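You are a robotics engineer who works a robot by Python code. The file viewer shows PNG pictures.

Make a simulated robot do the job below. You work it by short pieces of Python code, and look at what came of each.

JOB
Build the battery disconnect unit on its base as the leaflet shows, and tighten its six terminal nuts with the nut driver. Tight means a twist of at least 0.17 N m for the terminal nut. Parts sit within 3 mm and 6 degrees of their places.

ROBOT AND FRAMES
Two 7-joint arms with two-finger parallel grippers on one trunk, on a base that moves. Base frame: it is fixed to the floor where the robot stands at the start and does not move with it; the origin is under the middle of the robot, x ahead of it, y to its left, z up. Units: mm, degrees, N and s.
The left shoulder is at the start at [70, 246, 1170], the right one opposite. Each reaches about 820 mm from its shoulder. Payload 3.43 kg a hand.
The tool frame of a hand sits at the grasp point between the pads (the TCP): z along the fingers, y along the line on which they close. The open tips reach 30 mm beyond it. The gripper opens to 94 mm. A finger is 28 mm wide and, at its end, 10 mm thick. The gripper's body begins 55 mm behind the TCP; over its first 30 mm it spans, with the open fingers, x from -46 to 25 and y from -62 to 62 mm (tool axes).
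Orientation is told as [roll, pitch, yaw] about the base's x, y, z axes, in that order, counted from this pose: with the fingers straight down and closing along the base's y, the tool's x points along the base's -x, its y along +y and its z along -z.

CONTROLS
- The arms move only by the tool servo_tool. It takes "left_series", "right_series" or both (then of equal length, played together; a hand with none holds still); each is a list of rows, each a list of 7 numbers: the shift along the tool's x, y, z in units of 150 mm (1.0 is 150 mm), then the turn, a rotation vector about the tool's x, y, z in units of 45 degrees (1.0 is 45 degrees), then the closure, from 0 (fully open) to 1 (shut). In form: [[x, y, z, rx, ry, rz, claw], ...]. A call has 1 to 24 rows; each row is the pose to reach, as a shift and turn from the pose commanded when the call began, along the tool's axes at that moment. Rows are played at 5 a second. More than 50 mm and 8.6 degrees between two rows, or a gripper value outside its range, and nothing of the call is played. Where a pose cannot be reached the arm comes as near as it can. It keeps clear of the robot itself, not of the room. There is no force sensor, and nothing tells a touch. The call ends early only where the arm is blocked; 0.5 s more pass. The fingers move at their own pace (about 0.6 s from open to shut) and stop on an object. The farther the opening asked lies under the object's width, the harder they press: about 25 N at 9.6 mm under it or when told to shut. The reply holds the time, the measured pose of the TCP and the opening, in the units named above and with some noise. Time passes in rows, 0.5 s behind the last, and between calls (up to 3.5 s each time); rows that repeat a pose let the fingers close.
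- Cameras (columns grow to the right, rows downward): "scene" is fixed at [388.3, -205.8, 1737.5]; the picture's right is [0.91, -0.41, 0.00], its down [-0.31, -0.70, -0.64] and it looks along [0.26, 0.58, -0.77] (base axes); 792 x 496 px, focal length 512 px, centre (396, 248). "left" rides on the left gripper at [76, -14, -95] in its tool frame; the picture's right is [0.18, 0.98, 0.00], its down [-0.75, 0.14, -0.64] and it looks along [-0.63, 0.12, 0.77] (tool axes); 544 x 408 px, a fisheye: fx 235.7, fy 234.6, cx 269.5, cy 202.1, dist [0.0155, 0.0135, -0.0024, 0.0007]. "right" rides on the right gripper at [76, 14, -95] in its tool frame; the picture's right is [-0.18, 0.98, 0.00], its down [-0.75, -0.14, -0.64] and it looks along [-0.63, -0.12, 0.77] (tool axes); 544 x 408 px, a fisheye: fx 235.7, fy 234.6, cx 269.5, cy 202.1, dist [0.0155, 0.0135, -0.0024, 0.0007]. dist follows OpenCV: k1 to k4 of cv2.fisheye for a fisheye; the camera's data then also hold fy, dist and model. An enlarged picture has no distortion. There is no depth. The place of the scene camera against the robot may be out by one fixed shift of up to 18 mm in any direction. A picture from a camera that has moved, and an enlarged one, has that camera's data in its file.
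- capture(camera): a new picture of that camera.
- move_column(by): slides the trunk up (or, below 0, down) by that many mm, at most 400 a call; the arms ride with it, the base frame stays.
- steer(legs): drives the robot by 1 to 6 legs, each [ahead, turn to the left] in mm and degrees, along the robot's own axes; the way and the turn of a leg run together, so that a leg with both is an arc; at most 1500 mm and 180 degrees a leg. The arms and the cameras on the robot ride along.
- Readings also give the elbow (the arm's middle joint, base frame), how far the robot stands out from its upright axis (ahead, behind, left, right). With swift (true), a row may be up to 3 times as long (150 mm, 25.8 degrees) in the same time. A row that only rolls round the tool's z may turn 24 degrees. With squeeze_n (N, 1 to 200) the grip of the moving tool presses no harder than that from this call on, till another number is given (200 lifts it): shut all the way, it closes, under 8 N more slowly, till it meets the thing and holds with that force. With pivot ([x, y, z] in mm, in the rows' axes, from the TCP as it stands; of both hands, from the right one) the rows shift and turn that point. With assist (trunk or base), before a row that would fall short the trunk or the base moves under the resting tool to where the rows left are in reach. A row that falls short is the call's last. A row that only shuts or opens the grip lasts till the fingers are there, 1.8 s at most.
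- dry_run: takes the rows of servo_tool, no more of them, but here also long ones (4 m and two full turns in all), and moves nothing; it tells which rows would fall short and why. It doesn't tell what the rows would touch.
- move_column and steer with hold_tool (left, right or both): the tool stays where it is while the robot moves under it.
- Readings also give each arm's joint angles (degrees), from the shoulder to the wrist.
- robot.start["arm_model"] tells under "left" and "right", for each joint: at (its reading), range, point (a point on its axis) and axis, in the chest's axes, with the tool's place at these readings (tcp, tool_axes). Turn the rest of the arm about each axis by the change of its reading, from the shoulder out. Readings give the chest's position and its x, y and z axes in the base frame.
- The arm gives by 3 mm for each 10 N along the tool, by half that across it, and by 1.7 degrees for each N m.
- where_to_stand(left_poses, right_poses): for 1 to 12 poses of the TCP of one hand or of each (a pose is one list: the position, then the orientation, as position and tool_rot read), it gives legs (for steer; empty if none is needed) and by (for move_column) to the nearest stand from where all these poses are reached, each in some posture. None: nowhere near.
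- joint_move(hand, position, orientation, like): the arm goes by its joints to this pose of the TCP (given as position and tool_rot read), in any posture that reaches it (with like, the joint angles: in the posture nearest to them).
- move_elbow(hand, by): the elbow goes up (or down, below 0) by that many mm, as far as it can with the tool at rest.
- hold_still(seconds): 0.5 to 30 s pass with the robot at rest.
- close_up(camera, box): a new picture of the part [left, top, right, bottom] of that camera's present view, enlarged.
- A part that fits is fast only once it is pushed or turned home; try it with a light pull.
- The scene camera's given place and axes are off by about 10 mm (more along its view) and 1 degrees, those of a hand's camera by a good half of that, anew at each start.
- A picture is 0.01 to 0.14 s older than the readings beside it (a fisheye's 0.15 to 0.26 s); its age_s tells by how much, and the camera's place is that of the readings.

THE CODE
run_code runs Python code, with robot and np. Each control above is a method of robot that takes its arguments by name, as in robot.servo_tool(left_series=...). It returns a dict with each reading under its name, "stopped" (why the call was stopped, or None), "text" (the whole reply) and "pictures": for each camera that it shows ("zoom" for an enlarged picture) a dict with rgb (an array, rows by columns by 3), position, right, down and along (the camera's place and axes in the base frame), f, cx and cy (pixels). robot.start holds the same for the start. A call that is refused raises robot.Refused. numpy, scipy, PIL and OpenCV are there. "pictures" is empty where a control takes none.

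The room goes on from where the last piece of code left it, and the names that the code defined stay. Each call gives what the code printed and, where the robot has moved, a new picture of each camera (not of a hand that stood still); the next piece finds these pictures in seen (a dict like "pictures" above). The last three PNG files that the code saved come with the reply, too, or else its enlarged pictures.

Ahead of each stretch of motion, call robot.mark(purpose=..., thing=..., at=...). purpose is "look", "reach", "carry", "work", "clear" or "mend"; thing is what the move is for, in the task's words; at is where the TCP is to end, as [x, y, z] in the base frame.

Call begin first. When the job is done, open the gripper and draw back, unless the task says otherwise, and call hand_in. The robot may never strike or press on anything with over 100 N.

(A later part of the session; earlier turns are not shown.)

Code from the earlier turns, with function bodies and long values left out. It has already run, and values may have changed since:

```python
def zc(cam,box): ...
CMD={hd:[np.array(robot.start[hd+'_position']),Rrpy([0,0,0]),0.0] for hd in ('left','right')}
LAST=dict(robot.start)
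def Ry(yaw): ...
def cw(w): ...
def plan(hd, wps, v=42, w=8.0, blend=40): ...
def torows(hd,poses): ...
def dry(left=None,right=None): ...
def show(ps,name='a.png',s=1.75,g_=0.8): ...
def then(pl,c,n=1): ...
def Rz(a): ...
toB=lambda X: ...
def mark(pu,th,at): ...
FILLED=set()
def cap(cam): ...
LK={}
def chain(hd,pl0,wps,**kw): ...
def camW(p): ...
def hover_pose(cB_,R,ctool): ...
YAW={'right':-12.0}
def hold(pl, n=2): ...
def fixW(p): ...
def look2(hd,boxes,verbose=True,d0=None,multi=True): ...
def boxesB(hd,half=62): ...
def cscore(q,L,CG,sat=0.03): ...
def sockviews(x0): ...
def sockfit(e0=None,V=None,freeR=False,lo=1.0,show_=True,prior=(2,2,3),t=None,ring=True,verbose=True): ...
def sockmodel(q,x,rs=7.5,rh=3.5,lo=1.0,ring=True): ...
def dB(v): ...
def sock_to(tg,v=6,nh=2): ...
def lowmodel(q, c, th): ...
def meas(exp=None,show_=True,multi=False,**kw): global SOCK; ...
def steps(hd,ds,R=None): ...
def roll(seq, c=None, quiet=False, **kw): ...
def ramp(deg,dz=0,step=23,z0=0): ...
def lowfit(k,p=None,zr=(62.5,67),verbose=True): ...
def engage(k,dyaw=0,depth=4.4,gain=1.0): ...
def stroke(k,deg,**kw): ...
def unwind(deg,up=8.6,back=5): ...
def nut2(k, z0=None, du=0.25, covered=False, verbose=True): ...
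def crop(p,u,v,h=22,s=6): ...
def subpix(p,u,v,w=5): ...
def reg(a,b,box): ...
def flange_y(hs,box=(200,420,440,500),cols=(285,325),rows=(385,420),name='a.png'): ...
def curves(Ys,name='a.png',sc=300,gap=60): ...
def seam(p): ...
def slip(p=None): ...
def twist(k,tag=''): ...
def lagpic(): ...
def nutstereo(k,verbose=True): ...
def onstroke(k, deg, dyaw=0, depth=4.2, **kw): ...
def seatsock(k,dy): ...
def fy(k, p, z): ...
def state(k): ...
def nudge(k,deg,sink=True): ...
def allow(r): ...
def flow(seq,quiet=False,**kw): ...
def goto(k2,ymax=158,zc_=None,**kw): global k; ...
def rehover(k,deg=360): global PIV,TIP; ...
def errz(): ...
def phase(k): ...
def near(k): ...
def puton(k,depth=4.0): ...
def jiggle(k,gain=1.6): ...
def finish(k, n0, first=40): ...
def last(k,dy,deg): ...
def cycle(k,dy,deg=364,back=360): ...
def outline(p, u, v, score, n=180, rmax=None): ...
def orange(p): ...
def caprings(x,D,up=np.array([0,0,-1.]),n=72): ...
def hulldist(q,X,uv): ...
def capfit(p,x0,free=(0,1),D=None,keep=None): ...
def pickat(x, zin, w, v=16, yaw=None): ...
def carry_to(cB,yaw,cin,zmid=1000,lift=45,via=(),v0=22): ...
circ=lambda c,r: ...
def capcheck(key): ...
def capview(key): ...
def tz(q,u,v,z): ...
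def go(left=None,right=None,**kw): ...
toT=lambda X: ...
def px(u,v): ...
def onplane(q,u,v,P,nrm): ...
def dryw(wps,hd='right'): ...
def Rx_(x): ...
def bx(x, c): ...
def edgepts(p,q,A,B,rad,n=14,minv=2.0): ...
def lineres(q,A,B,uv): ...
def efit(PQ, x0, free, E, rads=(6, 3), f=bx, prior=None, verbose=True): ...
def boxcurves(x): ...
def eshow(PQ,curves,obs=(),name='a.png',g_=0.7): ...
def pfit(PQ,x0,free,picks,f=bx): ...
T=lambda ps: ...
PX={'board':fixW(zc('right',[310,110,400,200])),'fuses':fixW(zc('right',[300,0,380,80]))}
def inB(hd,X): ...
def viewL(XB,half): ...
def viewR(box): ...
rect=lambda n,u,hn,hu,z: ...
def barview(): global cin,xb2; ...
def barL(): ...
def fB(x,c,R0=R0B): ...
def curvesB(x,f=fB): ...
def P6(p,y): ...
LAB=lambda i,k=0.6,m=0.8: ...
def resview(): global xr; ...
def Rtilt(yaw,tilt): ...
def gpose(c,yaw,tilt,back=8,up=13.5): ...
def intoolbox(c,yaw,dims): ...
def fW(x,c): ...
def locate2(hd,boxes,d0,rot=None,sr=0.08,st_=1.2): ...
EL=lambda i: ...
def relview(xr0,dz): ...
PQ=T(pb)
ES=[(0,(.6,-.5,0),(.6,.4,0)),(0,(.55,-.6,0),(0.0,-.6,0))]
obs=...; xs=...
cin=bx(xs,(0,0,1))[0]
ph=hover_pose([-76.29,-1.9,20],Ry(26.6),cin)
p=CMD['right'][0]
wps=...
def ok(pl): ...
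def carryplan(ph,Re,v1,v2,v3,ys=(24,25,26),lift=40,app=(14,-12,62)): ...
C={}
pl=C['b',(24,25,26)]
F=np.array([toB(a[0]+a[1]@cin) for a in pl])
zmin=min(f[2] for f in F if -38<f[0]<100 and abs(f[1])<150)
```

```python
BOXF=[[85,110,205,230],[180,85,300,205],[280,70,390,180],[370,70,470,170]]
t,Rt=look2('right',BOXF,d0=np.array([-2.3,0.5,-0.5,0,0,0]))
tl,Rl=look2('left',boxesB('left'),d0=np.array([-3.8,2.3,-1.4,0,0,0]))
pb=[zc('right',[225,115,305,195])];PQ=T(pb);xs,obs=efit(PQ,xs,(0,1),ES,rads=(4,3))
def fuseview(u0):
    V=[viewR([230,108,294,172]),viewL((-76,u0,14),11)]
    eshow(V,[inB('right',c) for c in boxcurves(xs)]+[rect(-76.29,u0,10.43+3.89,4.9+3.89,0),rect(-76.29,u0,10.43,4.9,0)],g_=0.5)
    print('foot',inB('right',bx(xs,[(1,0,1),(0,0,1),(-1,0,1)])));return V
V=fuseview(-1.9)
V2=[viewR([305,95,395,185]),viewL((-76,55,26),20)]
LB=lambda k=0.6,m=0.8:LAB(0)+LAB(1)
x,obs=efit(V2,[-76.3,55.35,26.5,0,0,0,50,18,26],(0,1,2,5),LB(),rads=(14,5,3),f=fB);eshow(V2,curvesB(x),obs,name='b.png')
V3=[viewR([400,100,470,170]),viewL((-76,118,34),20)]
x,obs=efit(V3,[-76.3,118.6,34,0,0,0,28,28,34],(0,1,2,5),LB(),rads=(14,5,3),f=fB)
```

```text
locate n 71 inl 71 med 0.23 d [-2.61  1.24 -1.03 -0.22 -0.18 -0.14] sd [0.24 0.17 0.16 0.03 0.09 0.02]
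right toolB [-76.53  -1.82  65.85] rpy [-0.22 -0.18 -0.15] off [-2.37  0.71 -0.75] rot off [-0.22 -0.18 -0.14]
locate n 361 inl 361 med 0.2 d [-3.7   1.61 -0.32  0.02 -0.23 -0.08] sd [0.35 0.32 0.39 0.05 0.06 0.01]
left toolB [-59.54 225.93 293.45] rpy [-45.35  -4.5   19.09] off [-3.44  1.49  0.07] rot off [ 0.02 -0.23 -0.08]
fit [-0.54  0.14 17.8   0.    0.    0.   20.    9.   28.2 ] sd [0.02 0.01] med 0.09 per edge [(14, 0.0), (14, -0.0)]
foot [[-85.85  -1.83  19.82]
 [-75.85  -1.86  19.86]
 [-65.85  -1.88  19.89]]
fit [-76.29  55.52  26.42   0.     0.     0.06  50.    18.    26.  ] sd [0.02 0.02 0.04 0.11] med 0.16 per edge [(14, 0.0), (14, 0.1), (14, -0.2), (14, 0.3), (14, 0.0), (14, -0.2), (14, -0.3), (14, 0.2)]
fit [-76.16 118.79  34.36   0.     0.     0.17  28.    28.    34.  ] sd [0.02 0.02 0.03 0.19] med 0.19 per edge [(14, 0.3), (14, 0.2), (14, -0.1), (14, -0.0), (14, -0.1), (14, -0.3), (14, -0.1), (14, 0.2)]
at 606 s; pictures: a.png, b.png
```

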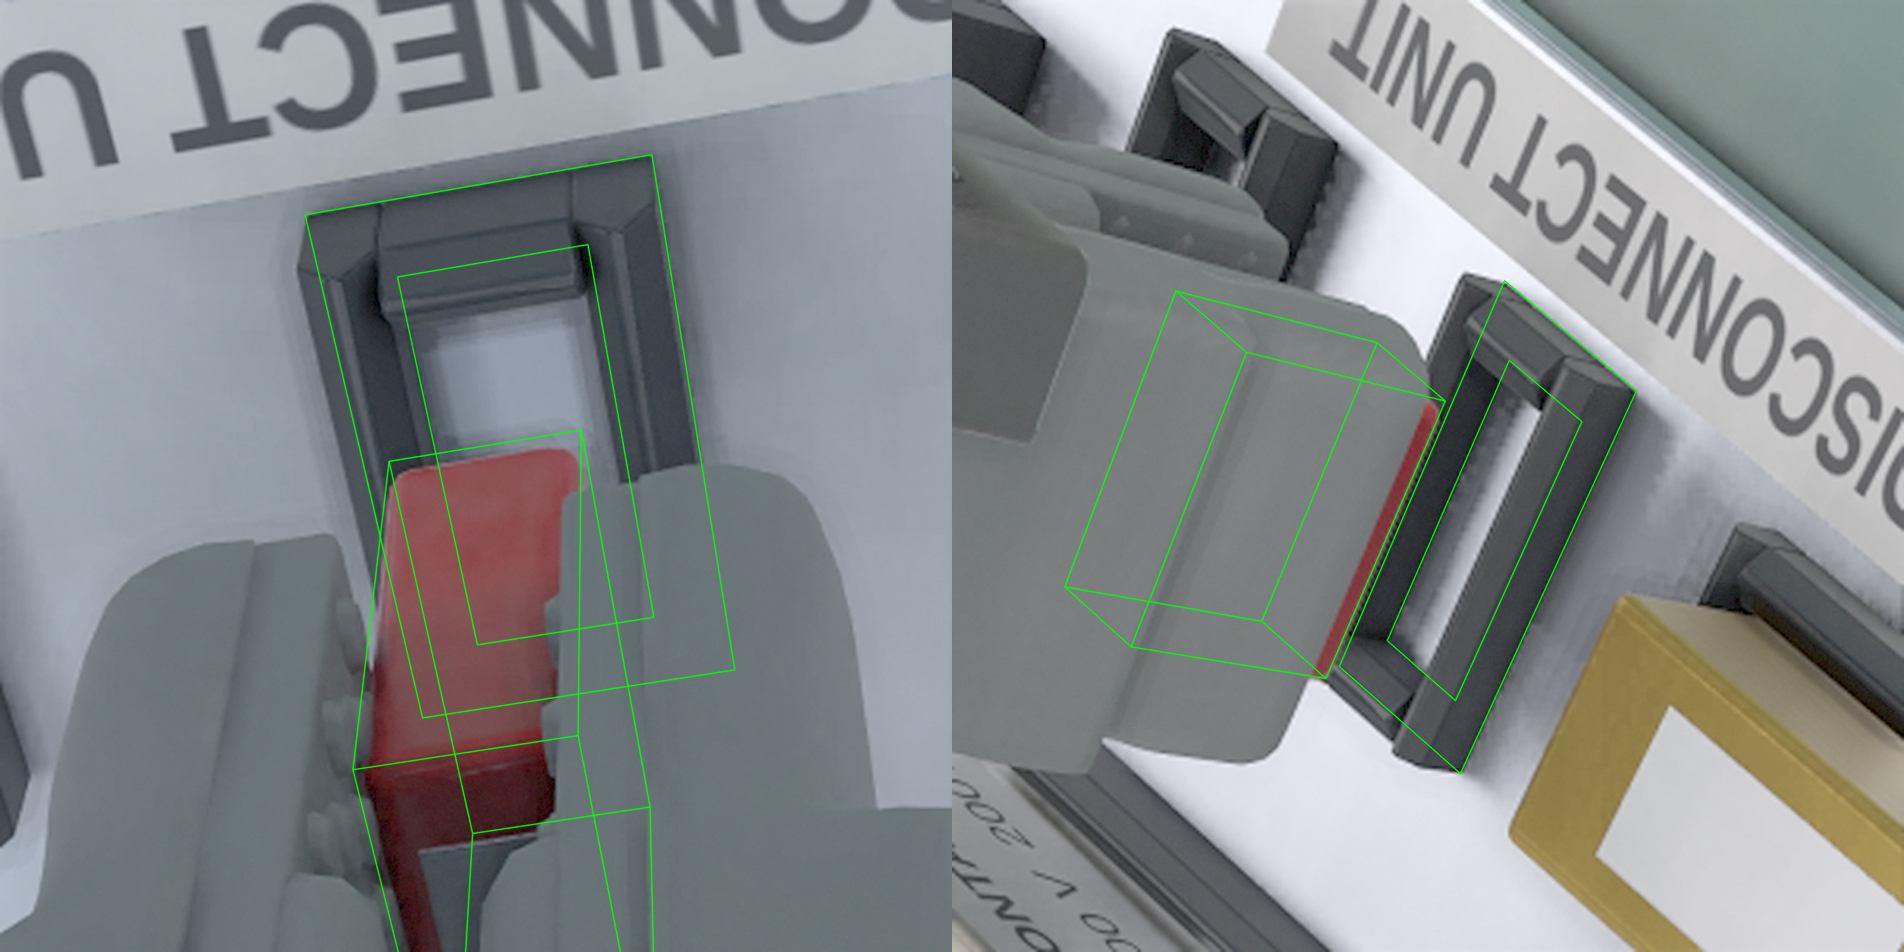

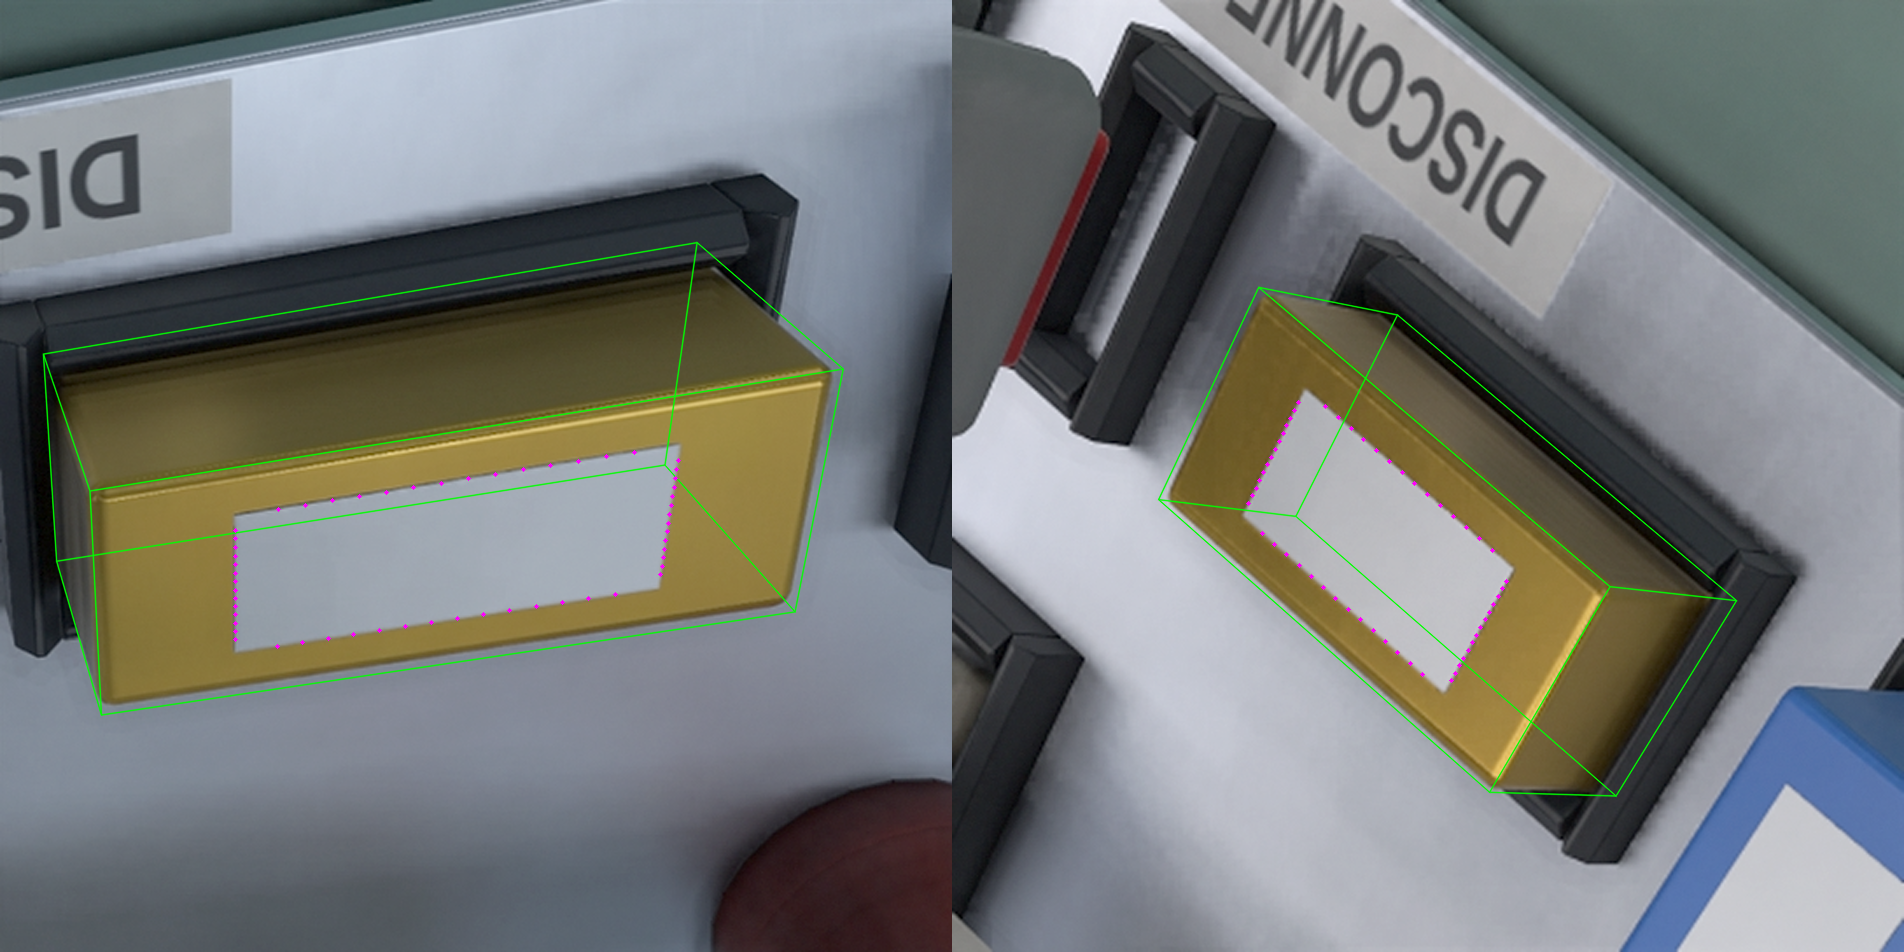

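```python
p0=CMD['right'][0].copy();d=(-0.6,0.1)
mark('carry','red fuse into its frame',p0+dB([*d,-20]))
r=go(right=steps('right',[(*d,-3),(*d,-7),(*d,-10.5),(*d,-13.5),(*d,-16.5),(*d,-18)]))
def fusecheck(u0):
    global xs
    t,Rt=look2('right',BOXF,d0=np.array([-2.3,0.5,LAST['right_position'][2]-CMD['right'][0][2],0,0,0]))
    pb=[zc('right',[225,115,305,195])];PQ=T(pb);xs,obs=efit(PQ,xs,(0,1),ES,rads=(6,3))
    V=[viewR([230,108,294,172]),viewL((-76,u0,14),11)];eshow(V,[],g_=0.5)
    print('foot',inB('right',bx(xs,[(1,0,1),(0,0,1),(-1,0,1)])))
fusecheck(-1.9)
```

```text
dry 6 every row is in reach
right t 607.6 cmd [359.95 763.81 915.22] err [-0.65 -0.31  1.48] [-0.05 -0.36 -0.2 ] camerr None w 8.1 q [127.0, -14.4, 32.9, 103.2, -29.6, -35.1, 98.4] chest 1237.1
locate n 69 inl 69 med 0.24 d [-3.32  1.52  1.76 -0.21 -0.25 -0.18] sd [0.25 0.17 0.17 0.04 0.1  0.02]
right toolB [-77.72  -1.48  50.73] rpy [-0.21 -0.25 -0.2 ] off [-2.96  0.95  2.13] rot off [-0.21 -0.25 -0.18]
fit [-0.54  0.13 17.8   0.    0.    0.   20.    9.   28.2 ] sd [0.02 0.01] med 0.05 per edge [(14, 0.0), (14, -0.0)]
foot [[-86.98  -1.48   4.69]
 [-76.98  -1.51   4.73]
 [-66.98  -1.55   4.78]]
at 608 s; pictures: scene, right, a.png
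```

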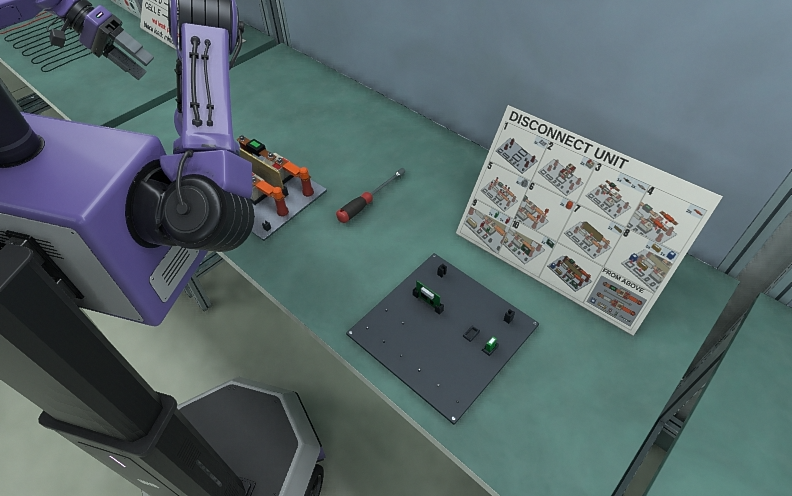

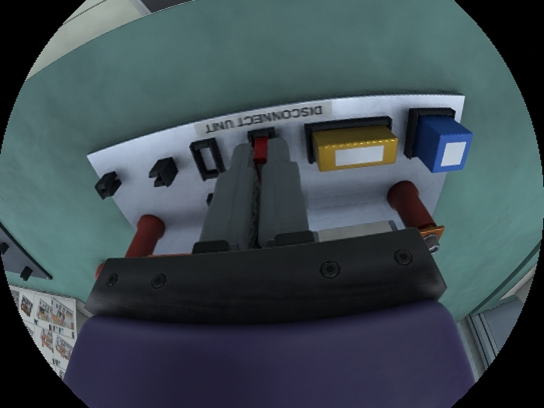

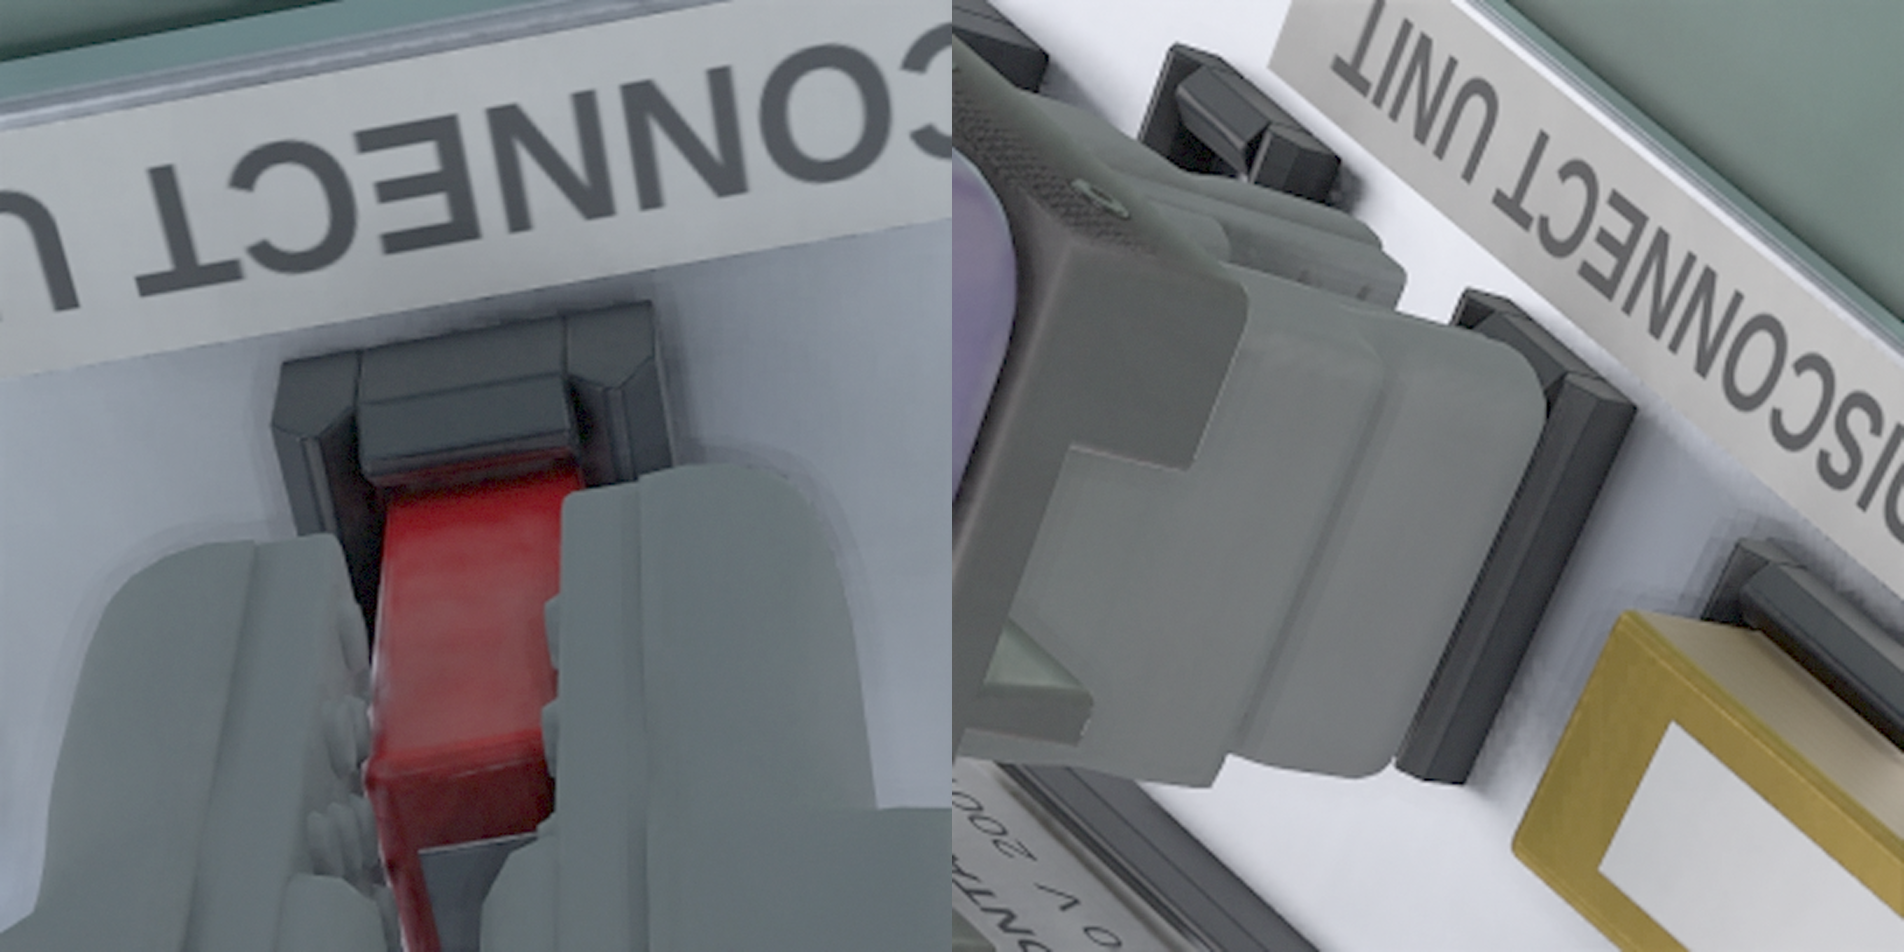

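```python
mark('work','press red fuse home',CMD['right'][0]+[0,0,-2])
r=go(right=steps('right',[(0.4,-0.2,-2.6),(0.4,-0.2,-5),(0.4,-0.2,-7),(0.4,-0.2,-8.8)]))
fusecheck(-1.9);zp=LAST['right_position'][2]-CMD['right'][0][2]+0.6
if LK['right']['t'][2]<47.5:
    mark('work','light pull on red fuse',CMD['right'][0]+[0,0,zp+2.3])
    r=go(right=steps('right',[(0,0,4),(0,0,zp),(0,0,zp+2.1),(0,0,zp+2.4)]))
    fusecheck(-1.9)
```

```text
dry 4 every row is in reach
right t 608.5 cmd [360.4  763.81 906.42] err [-1.9  -0.41  7.98] [ 0.13 -0.49 -0.2 ] camerr None w 8.0 q [126.5, -14.7, 32.5, 102.8, -29.8, -34.6, 98.2] chest 1237.3
locate n 69 inl 66 med 0.17 d [-3.21  4.55  6.37 -0.66 -0.1  -0.39] sd [0.25 0.15 0.17 0.04 0.11 0.02]
right toolB [-77.52   0.37  46.49] rpy [-0.66 -0.11 -0.41] off [-3.16  3.    6.69] rot off [-0.66 -0.1  -0.39]
fit [-0.55  0.12 17.8   0.    0.    0.   20.    9.   28.2 ] sd [0.02 0.01] med 0.08 per edge [(14, 0.1), (14, 0.0)]
foot [[-86.89   0.03   0.48]
 [-76.89  -0.04   0.49]
 [-66.89  -0.11   0.51]]
dry 4 every row is in reach
right t 609.4 cmd [360.4  763.81 917.4 ] err [-1.7  -0.21 -2.8 ] [-0.13 -0.18 -0.1 ] camerr None w 8.0 q [126.8, -14.5, 32.7, 103.2, -29.5, -34.8, 98.0] chest 1237.3
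locate n 68 inl 65 med 0.15 d [-2.84  4.54 -4.52 -0.69  0.06 -0.37] sd [0.24 0.16 0.17 0.04 0.1  0.02]
right toolB [-77.4    0.33  46.39] rpy [-0.69  0.06 -0.38] off [-3.04  2.96 -4.39] rot off [-0.69  0.06 -0.37]
fit [-0.55  0.13 17.8   0.    0.    0.   20.    9.   28.2 ] sd [0.02 0.01] med 0.06 per edge [(14, 0.0), (14, 0.0)]
foot [[-86.89  -0.04   0.4 ]
 [-76.89  -0.11   0.39]
 [-66.9   -0.17   0.38]]
at 609 s; pictures: scene, a.png
```

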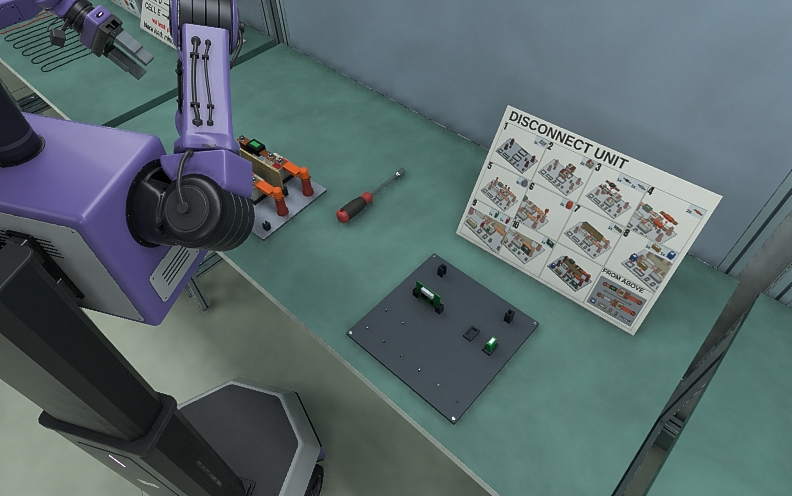

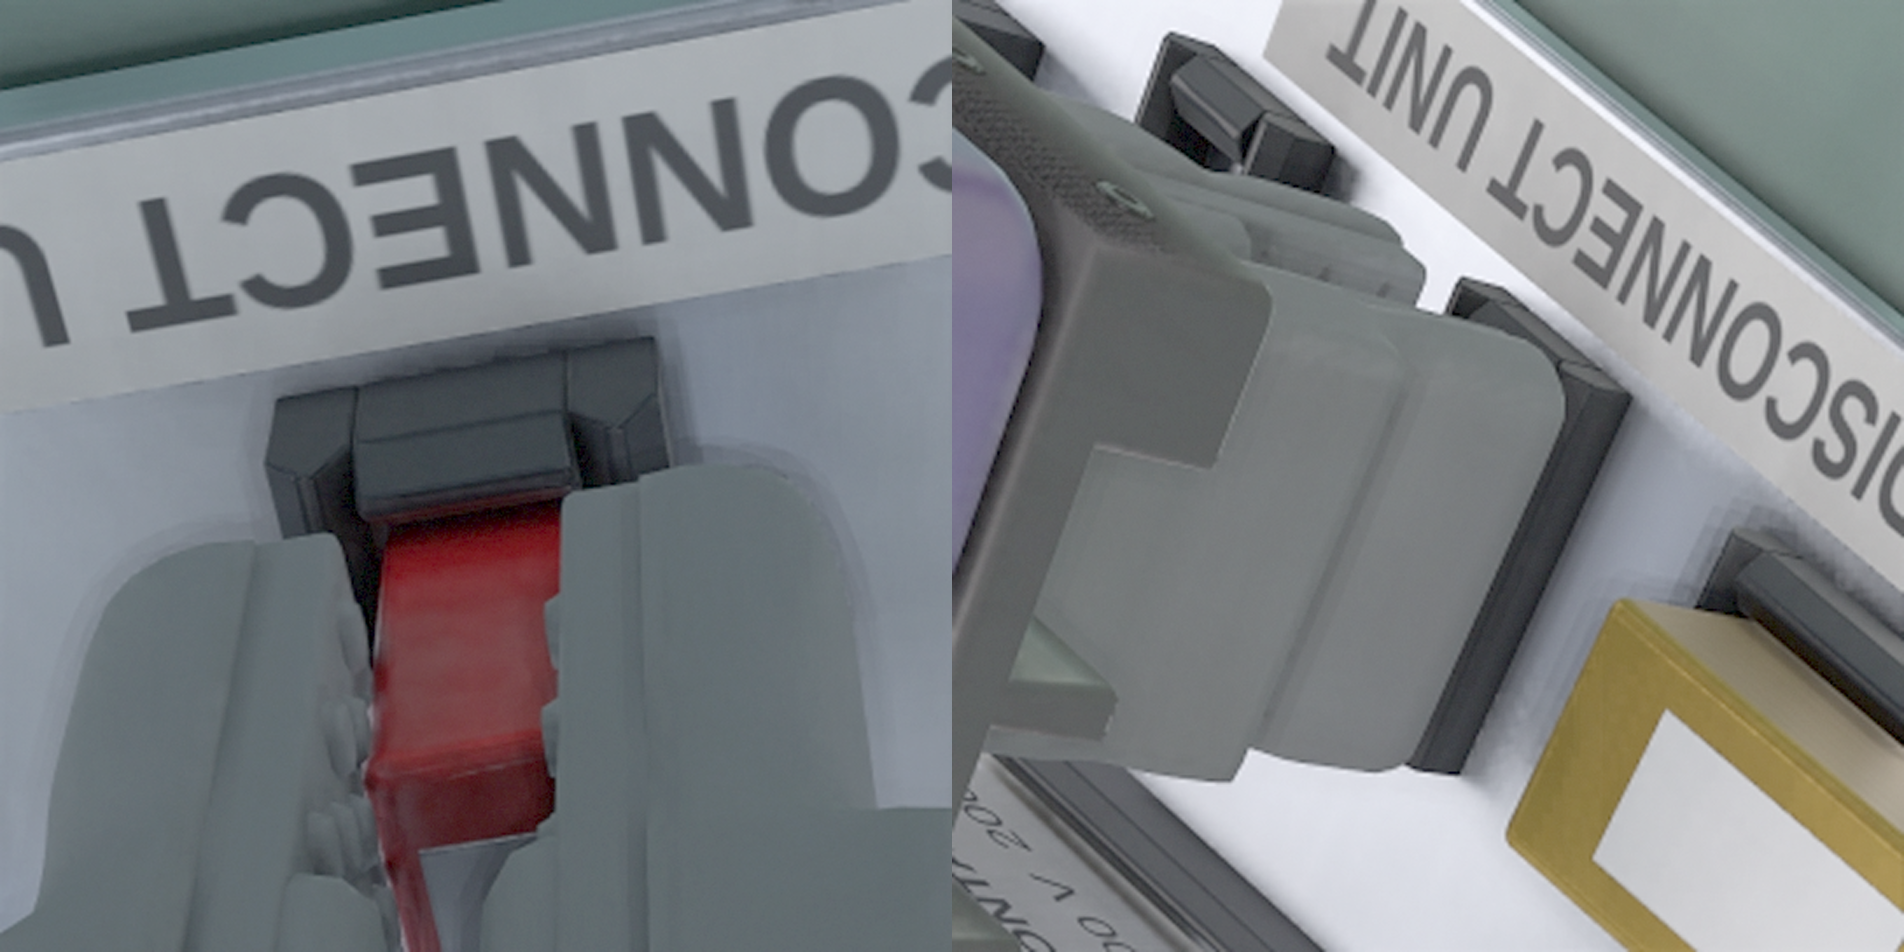

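```python
FILLED.add('rf')
p=CMD['right'][0]+[0,0,-3.0];R0_=CMD['right'][1]
pre=[(p,R0_,cw(19)),(p,R0_,cw(19))]
h=np.array([722.4,163.8,947.])
for v in (((470,725,998),(600,560,1000),(685,380,982)),((490,745,1000),(630,570,1000),(700,380,982))):
    wps=[(p+[0,0,30],R0_,cw(19),34),(p+dB([6,-14,78]),Ry(26.4),cw(22),49),(v[0],Ry(26),cw(28),49.5),(v[1],Ry(25),cw(28),49.5),(v[2],Ry(24),cw(28),49.5),(h+[-2,14,8],Ry(23.4),cw(28),49),(h,Ry(23.4),cw(28),20)]
    pl=hold(chain('right',pre,wps,blend=40,w=8.4),1);s_=ok(pl);print(len(pl),s_,[toB(a[0]).round() for a in pl[:9]])
    if 'every' in s_ and len(pl)<=24: break
else: raise SystemExit
mark('reach','green fuse',h)
r=go(right=pl);YAW['right']=23.4
pb=[zc('right',[225,100,305,180])];PW=[(pb[0],camW(pb[0]))]
xg=np.array([*h[:2],896.2,0,0,23.4,20.1,9,28]);eshow(PW,curvesB(xg,fW))
```

```text
22 every row is in reach [array([-74.,  -3.,  48.]), array([-74.,  -3.,  48.]), array([-74.,  -3.,  59.]), array([-72.,  -7.,  93.]), array([-54., -30., 127.]), array([-19., -63., 129.]), array([   8., -103.,  131.]), array([  19., -150.,  132.]), array([  29., -198.,  132.])]
dry 22 every row is in reach
right t 614.3 cmd [722.4 163.8 947. ] err [-0.4 -1.3  0.1] [ 0.17 -0.14  0.2 ] camerr None w 27.9 q [167.7, 46.2, -70.0, 102.4, 4.7, -35.0, -37.3] chest 1235.8
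at 614 s; pictures: scene, right, a.png
```

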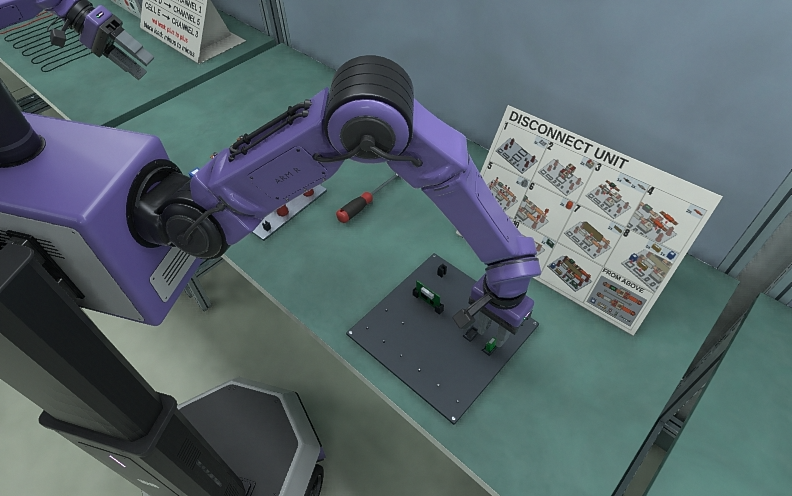

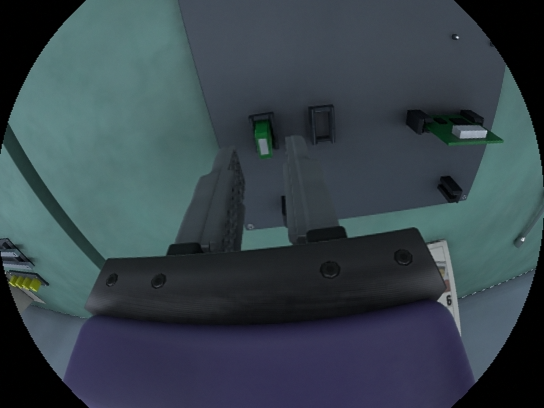

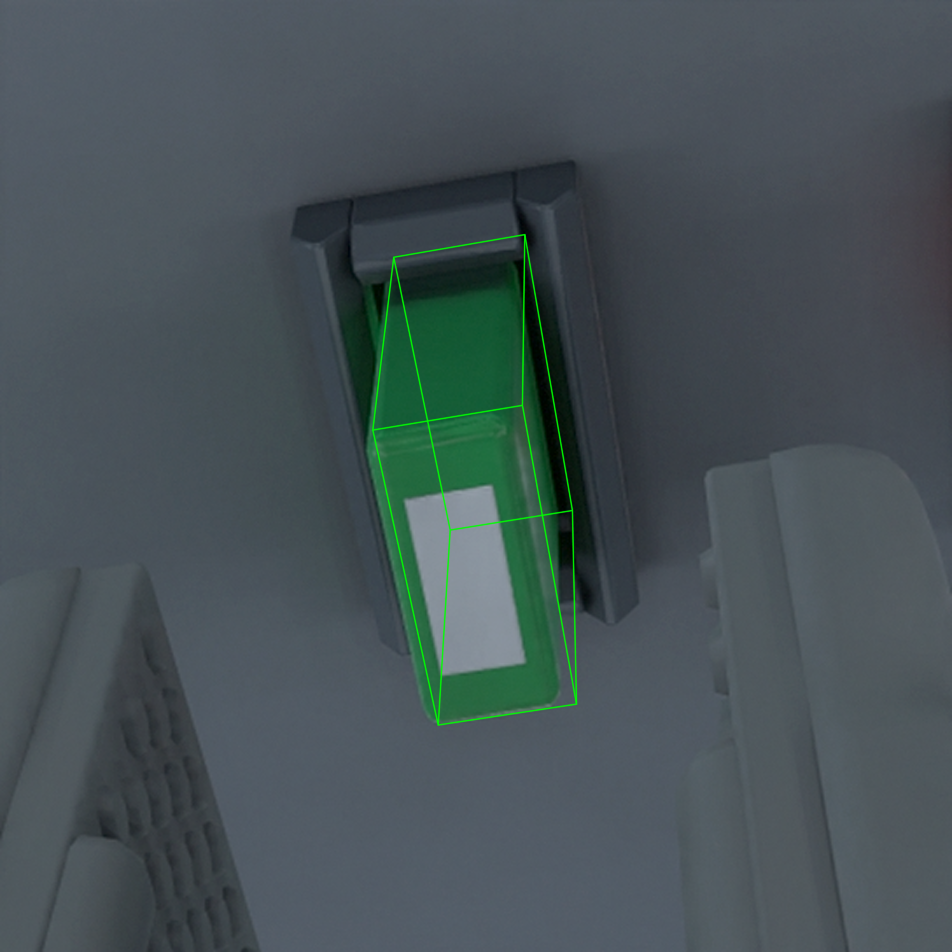

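```python
xg,obs=efit(PW,xg,(0,1,5),LAB(0),rads=(9,4,3),f=fW)
g=xg[:3]+[0,0,17]-0.4*Rz(23.4)[:,0]
pl=hold(plan('right',[(g,Ry(23.4),cw(20),16)],w=8.4),1);mark('reach','green fuse',g)
r=go(right=then(pl,1.0,1))
pb=[zc('right',[225,115,305,195])];PQ=T(pb)
xs=np.array([-0.5,0.1,17+0.6,0,0,0,20,9,28.2]);xs,obs=efit(PQ,xs,(0,1),ES,rads=(12,5,3));eshow(PQ,boxcurves(xs),obs,g_=0.5)
cin=bx(xs,(0,0,1))[0];off=np.array([-2.6,0.7,-0.7])
ph=hover_pose([-76.29,-42.08,20],Ry(26.6),cin);C={}
for nm,a in dict(a=((700,340,985),(640,570,1003),(500,720,1010)),b=((705,340,985),(670,590,1003),(520,750,1010)),c=((705,340,985),(680,600,1003),(520,780,1012)),e=((700,340,985),(640,560,1020),(490,715,1030))).items():
    for ys in ((24,25,26),(18,12,16),(15,5,10)):
        pl=carryplan(ph,Ry(26.6),*a,ys=ys,app=(14,-4,63));C[nm,ys]=pl;print(nm,ys,len(pl),ok(pl))
```

```text
fit [723.29 163.23 896.2    0.     0.    23.14  20.1    9.    28.  ] sd [0.01 0.01 0.23] med 0.05 per edge [(14, 0.0), (14, -0.0), (14, -0.1), (14, 0.0)]
dry 6 every row is in reach
right t 616.1 cmd [722.92 163.07 913.2 ] err [-0.32  1.43  0.  ] [ 0.17 -0.14  0.2 ] camerr None w 8.2 q [157.2, 49.3, -66.0, 99.9, 17.1, -31.7, -48.0] chest 1235.5
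fit [-0.1  -0.33 17.6   0.    0.    0.   20.    9.   28.2 ] sd [0.02 0.02] med 0.2 per edge [(14, 0.0), (14, -0.0)]
a (24, 25, 26) 23 right hand would fall short: row 18 (row 18: the arm would meet the robot's body; short by 22.0 mm and 0.0 deg
a (18, 12, 16) 23 every row is in reach
a (15, 5, 10) 23 every row is in reach
b (24, 25, 26) 24 right hand would fall short: row 20 (row 20: the arm would meet the robot's body; short by 9.0 mm and 0.0 degr
b (18, 12, 16) 24 every row is in reach
b (15, 5, 10) 24 every row is in reach
c (24, 25, 26) 25 every row is in reach
c (18, 12, 16) 25 every row is in reach
c (15, 5, 10) 25 every row is in reach
e (24, 25, 26) 23 right hand would fall short: row 18 (row 18: the arm would meet the robot's body; short by 11.0 mm and 0.0 deg
e (18, 12, 16) 23 every row is in reach
e (15, 5, 10) 23 every row is in reach
at 616 s; pictures: scene, right, a.png
```

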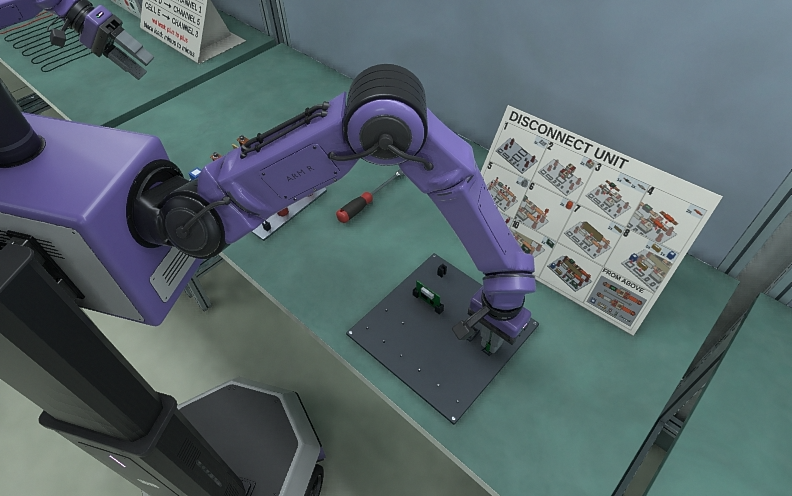

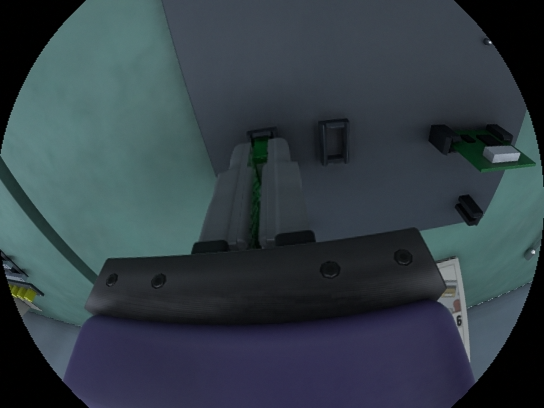

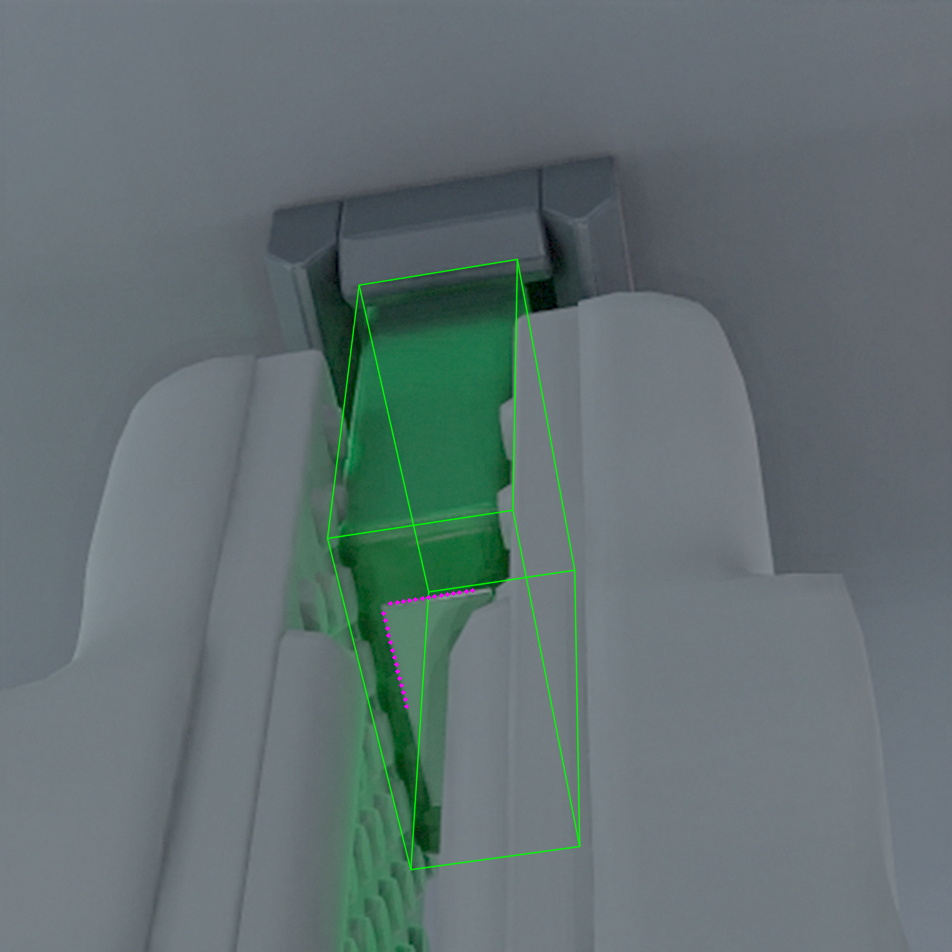

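```python
pl=C['b',(18,12,16)];F=np.array([toB(a[0]+a[1]@cin) for a in pl]);print(F[-12:].round())
zmin=min(f[2] for f in F if -38<f[0]<100 and abs(f[1])<150);print(zmin)
if zmin>82:
    mark('carry','green fuse to its frame',ph)
    r=go(right=pl);YAW['right']=26.6
    BOXF=[[130,100,250,220],[215,85,335,205],[320,70,430,180],[400,60,500,160]]
    t,Rt=look2('right',BOXF,d0=np.array([-2.5,0.7,-0.7,0,0,0]))
    tl,Rl=look2('left',boxesB('left'),d0=np.array([-3.8,2.3,-1.4,0,0,0]))
    pb=[zc('right',[225,115,305,195])];PQ=T(pb);xs,obs=efit(PQ,xs,(0,1),ES,rads=(7,4,3))
    V=fuseview(-42.08)
```

```text
[[  99. -210.   93.]
 [  85. -164.   95.]
 [  71. -118.   97.]
 [  42.  -82.   95.]
 [   1.  -67.   91.]
 [ -40.  -53.   86.]
 [ -66.  -45.   66.]
 [ -73.  -43.   40.]
 [ -74.  -43.   26.]
 [ -74.  -43.   21.]
 [ -74.  -43.   21.]
 [ -74.  -43.   21.]]
90.62191832183214
dry 24 every row is in reach
right t 621.1 cmd [378.76 728.46 933.12] err [-1.06  0.24 -0.82] [ 0.   -0.22  0.1 ] camerr None w 8.1 q [136.0, -15.7, 28.6, 112.3, -16.6, -27.9, 83.2] chest 1235.4
locate n 105 inl 102 med 0.2 d [-2.93  1.08 -0.74 -0.09  0.07  0.16] sd [0.21 0.13 0.15 0.03 0.08 0.02]
right toolB [-76.79 -41.32  65.69] rpy [-0.09  0.07  0.15] off [-3.    1.14 -0.81] rot off [-0.09  0.07  0.16]
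locate n 440 inl 434 med 0.22 d [-4.48  2.11 -1.09 -0.08 -0.36 -0.08] sd [0.27 0.19 0.27 0.03 0.04 0.01]
left toolB [-60.16 226.32 292.92] rpy [-45.48  -4.58  19.1 ] off [-4.07  1.88 -0.46] rot off [-0.08 -0.36 -0.08]
fit [-0.16 -0.02 17.6   0.    0.    0.   20.    9.   28.2 ] sd [0.02 0.01] med 0.07 per edge [(14, -0.0), (14, -0.0)]
foot [[-86.68 -41.43  19.91]
 [-76.68 -41.4   19.89]
 [-66.68 -41.38  19.88]]
at 621 s; pictures: scene, right, a.png
```

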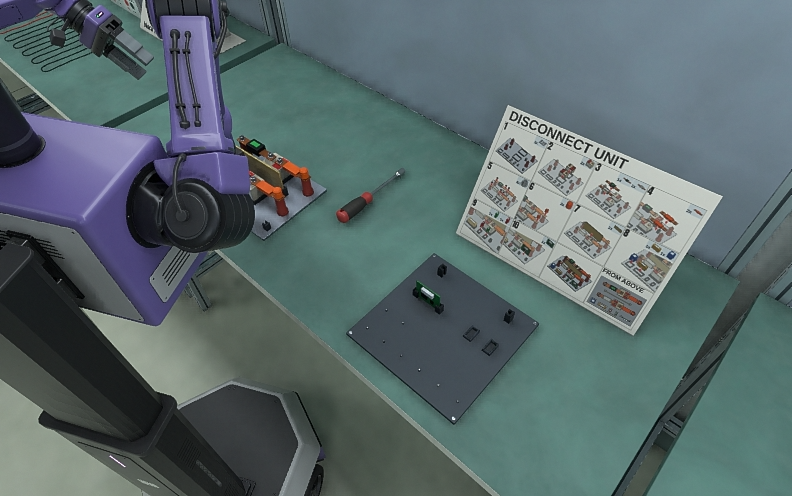

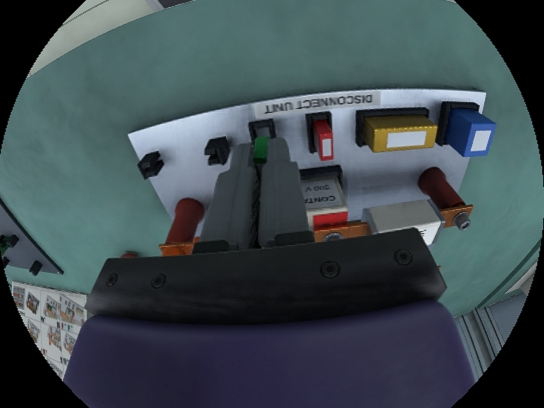

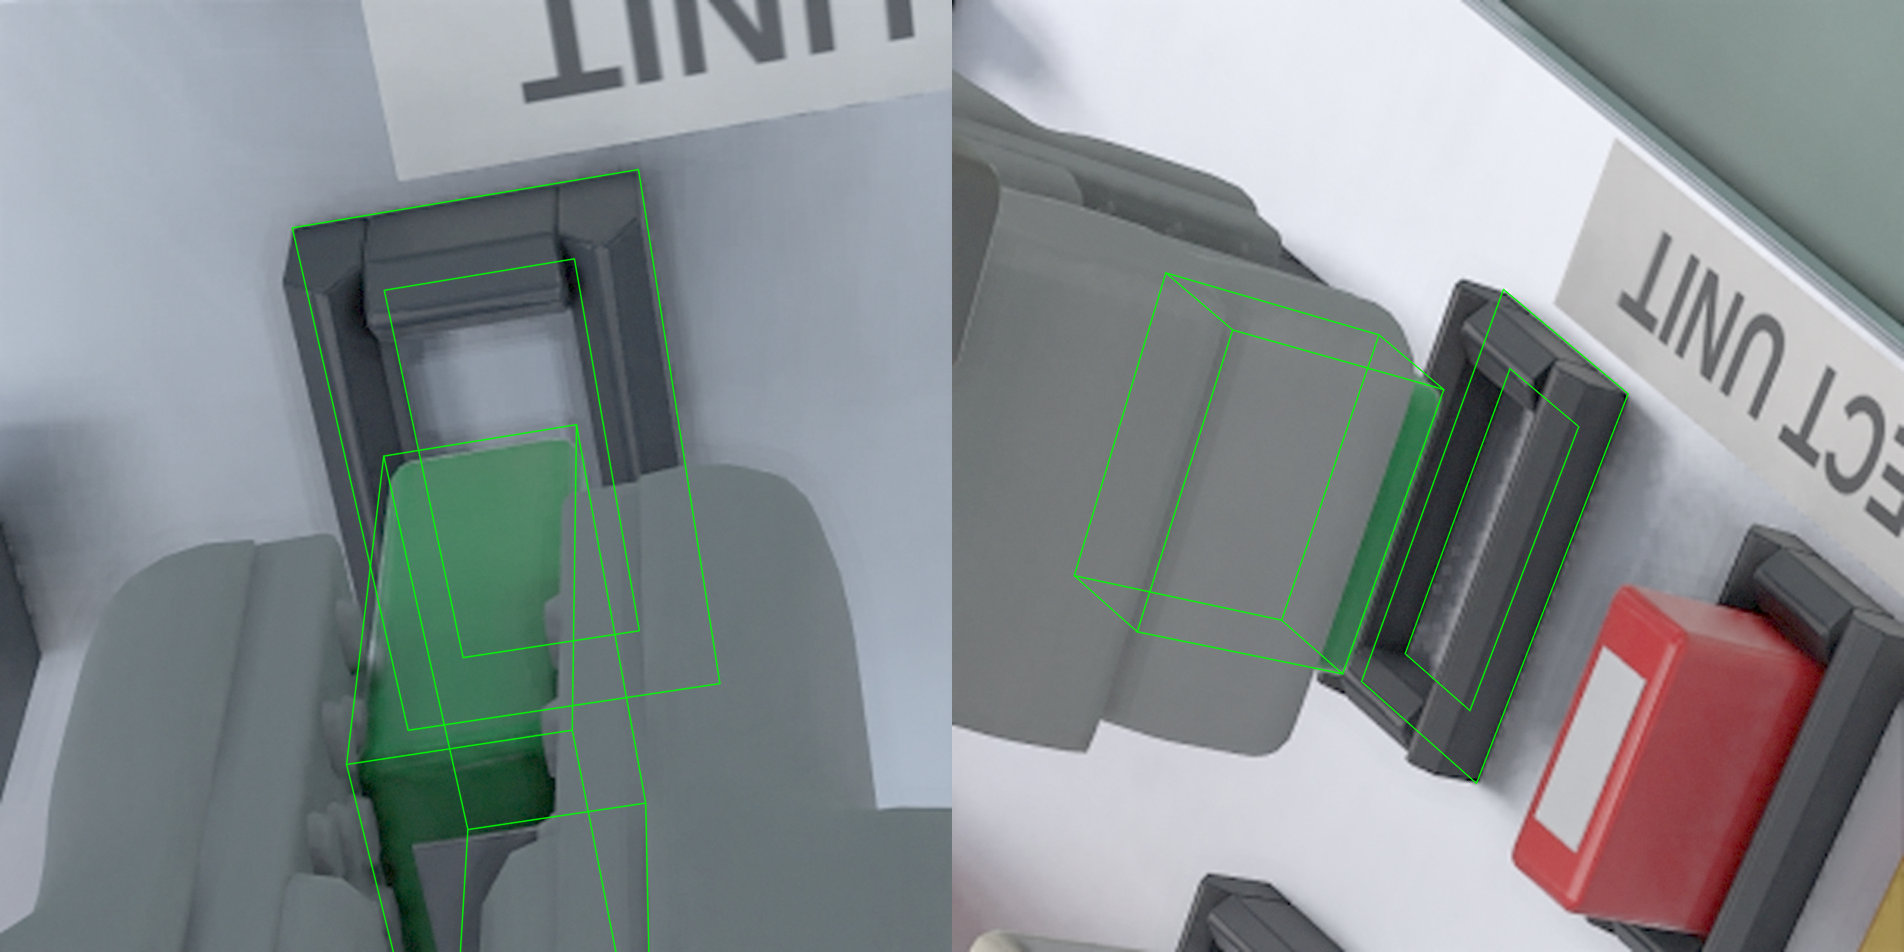

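```python
p0=CMD['right'][0].copy();d=(0.7,-0.9)
mark('carry','green fuse into its frame',p0+dB([*d,-20]))
r=go(right=steps('right',[(*d,-3),(*d,-7),(*d,-10.5),(*d,-13.5),(*d,-16.5),(*d,-18)]))
fusecheck(-42.08)
```

```text
dry 6 every row is in reach
right t 622.6 cmd [379.79 727.97 915.12] err [-2.99  0.63  2.68] [ 0.05 -0.09  0.3 ] camerr None w 8.1 q [133.8, -17.0, 27.4, 111.4, -17.1, -25.8, 82.6] chest 1237.3
locate n 90 inl 89 med 0.18 d [-3.49  0.82  3.33  0.05  0.1   0.19] sd [0.2  0.13 0.16 0.03 0.08 0.02]
right toolB [-76.68 -42.22  51.69] rpy [0.05 0.1  0.17] off [-3.6   1.14  3.19] rot off [0.05 0.1  0.19]
fit [-0.17 -0.02 17.6   0.    0.    0.   20.    9.   28.2 ] sd [0.02 0.01] med 0.08 per edge [(14, -0.0), (14, -0.0)]
foot [[-86.59 -42.22   5.91]
 [-76.59 -42.19   5.89]
 [-66.59 -42.16   5.88]]
at 623 s; pictures: scene, right, a.png
```

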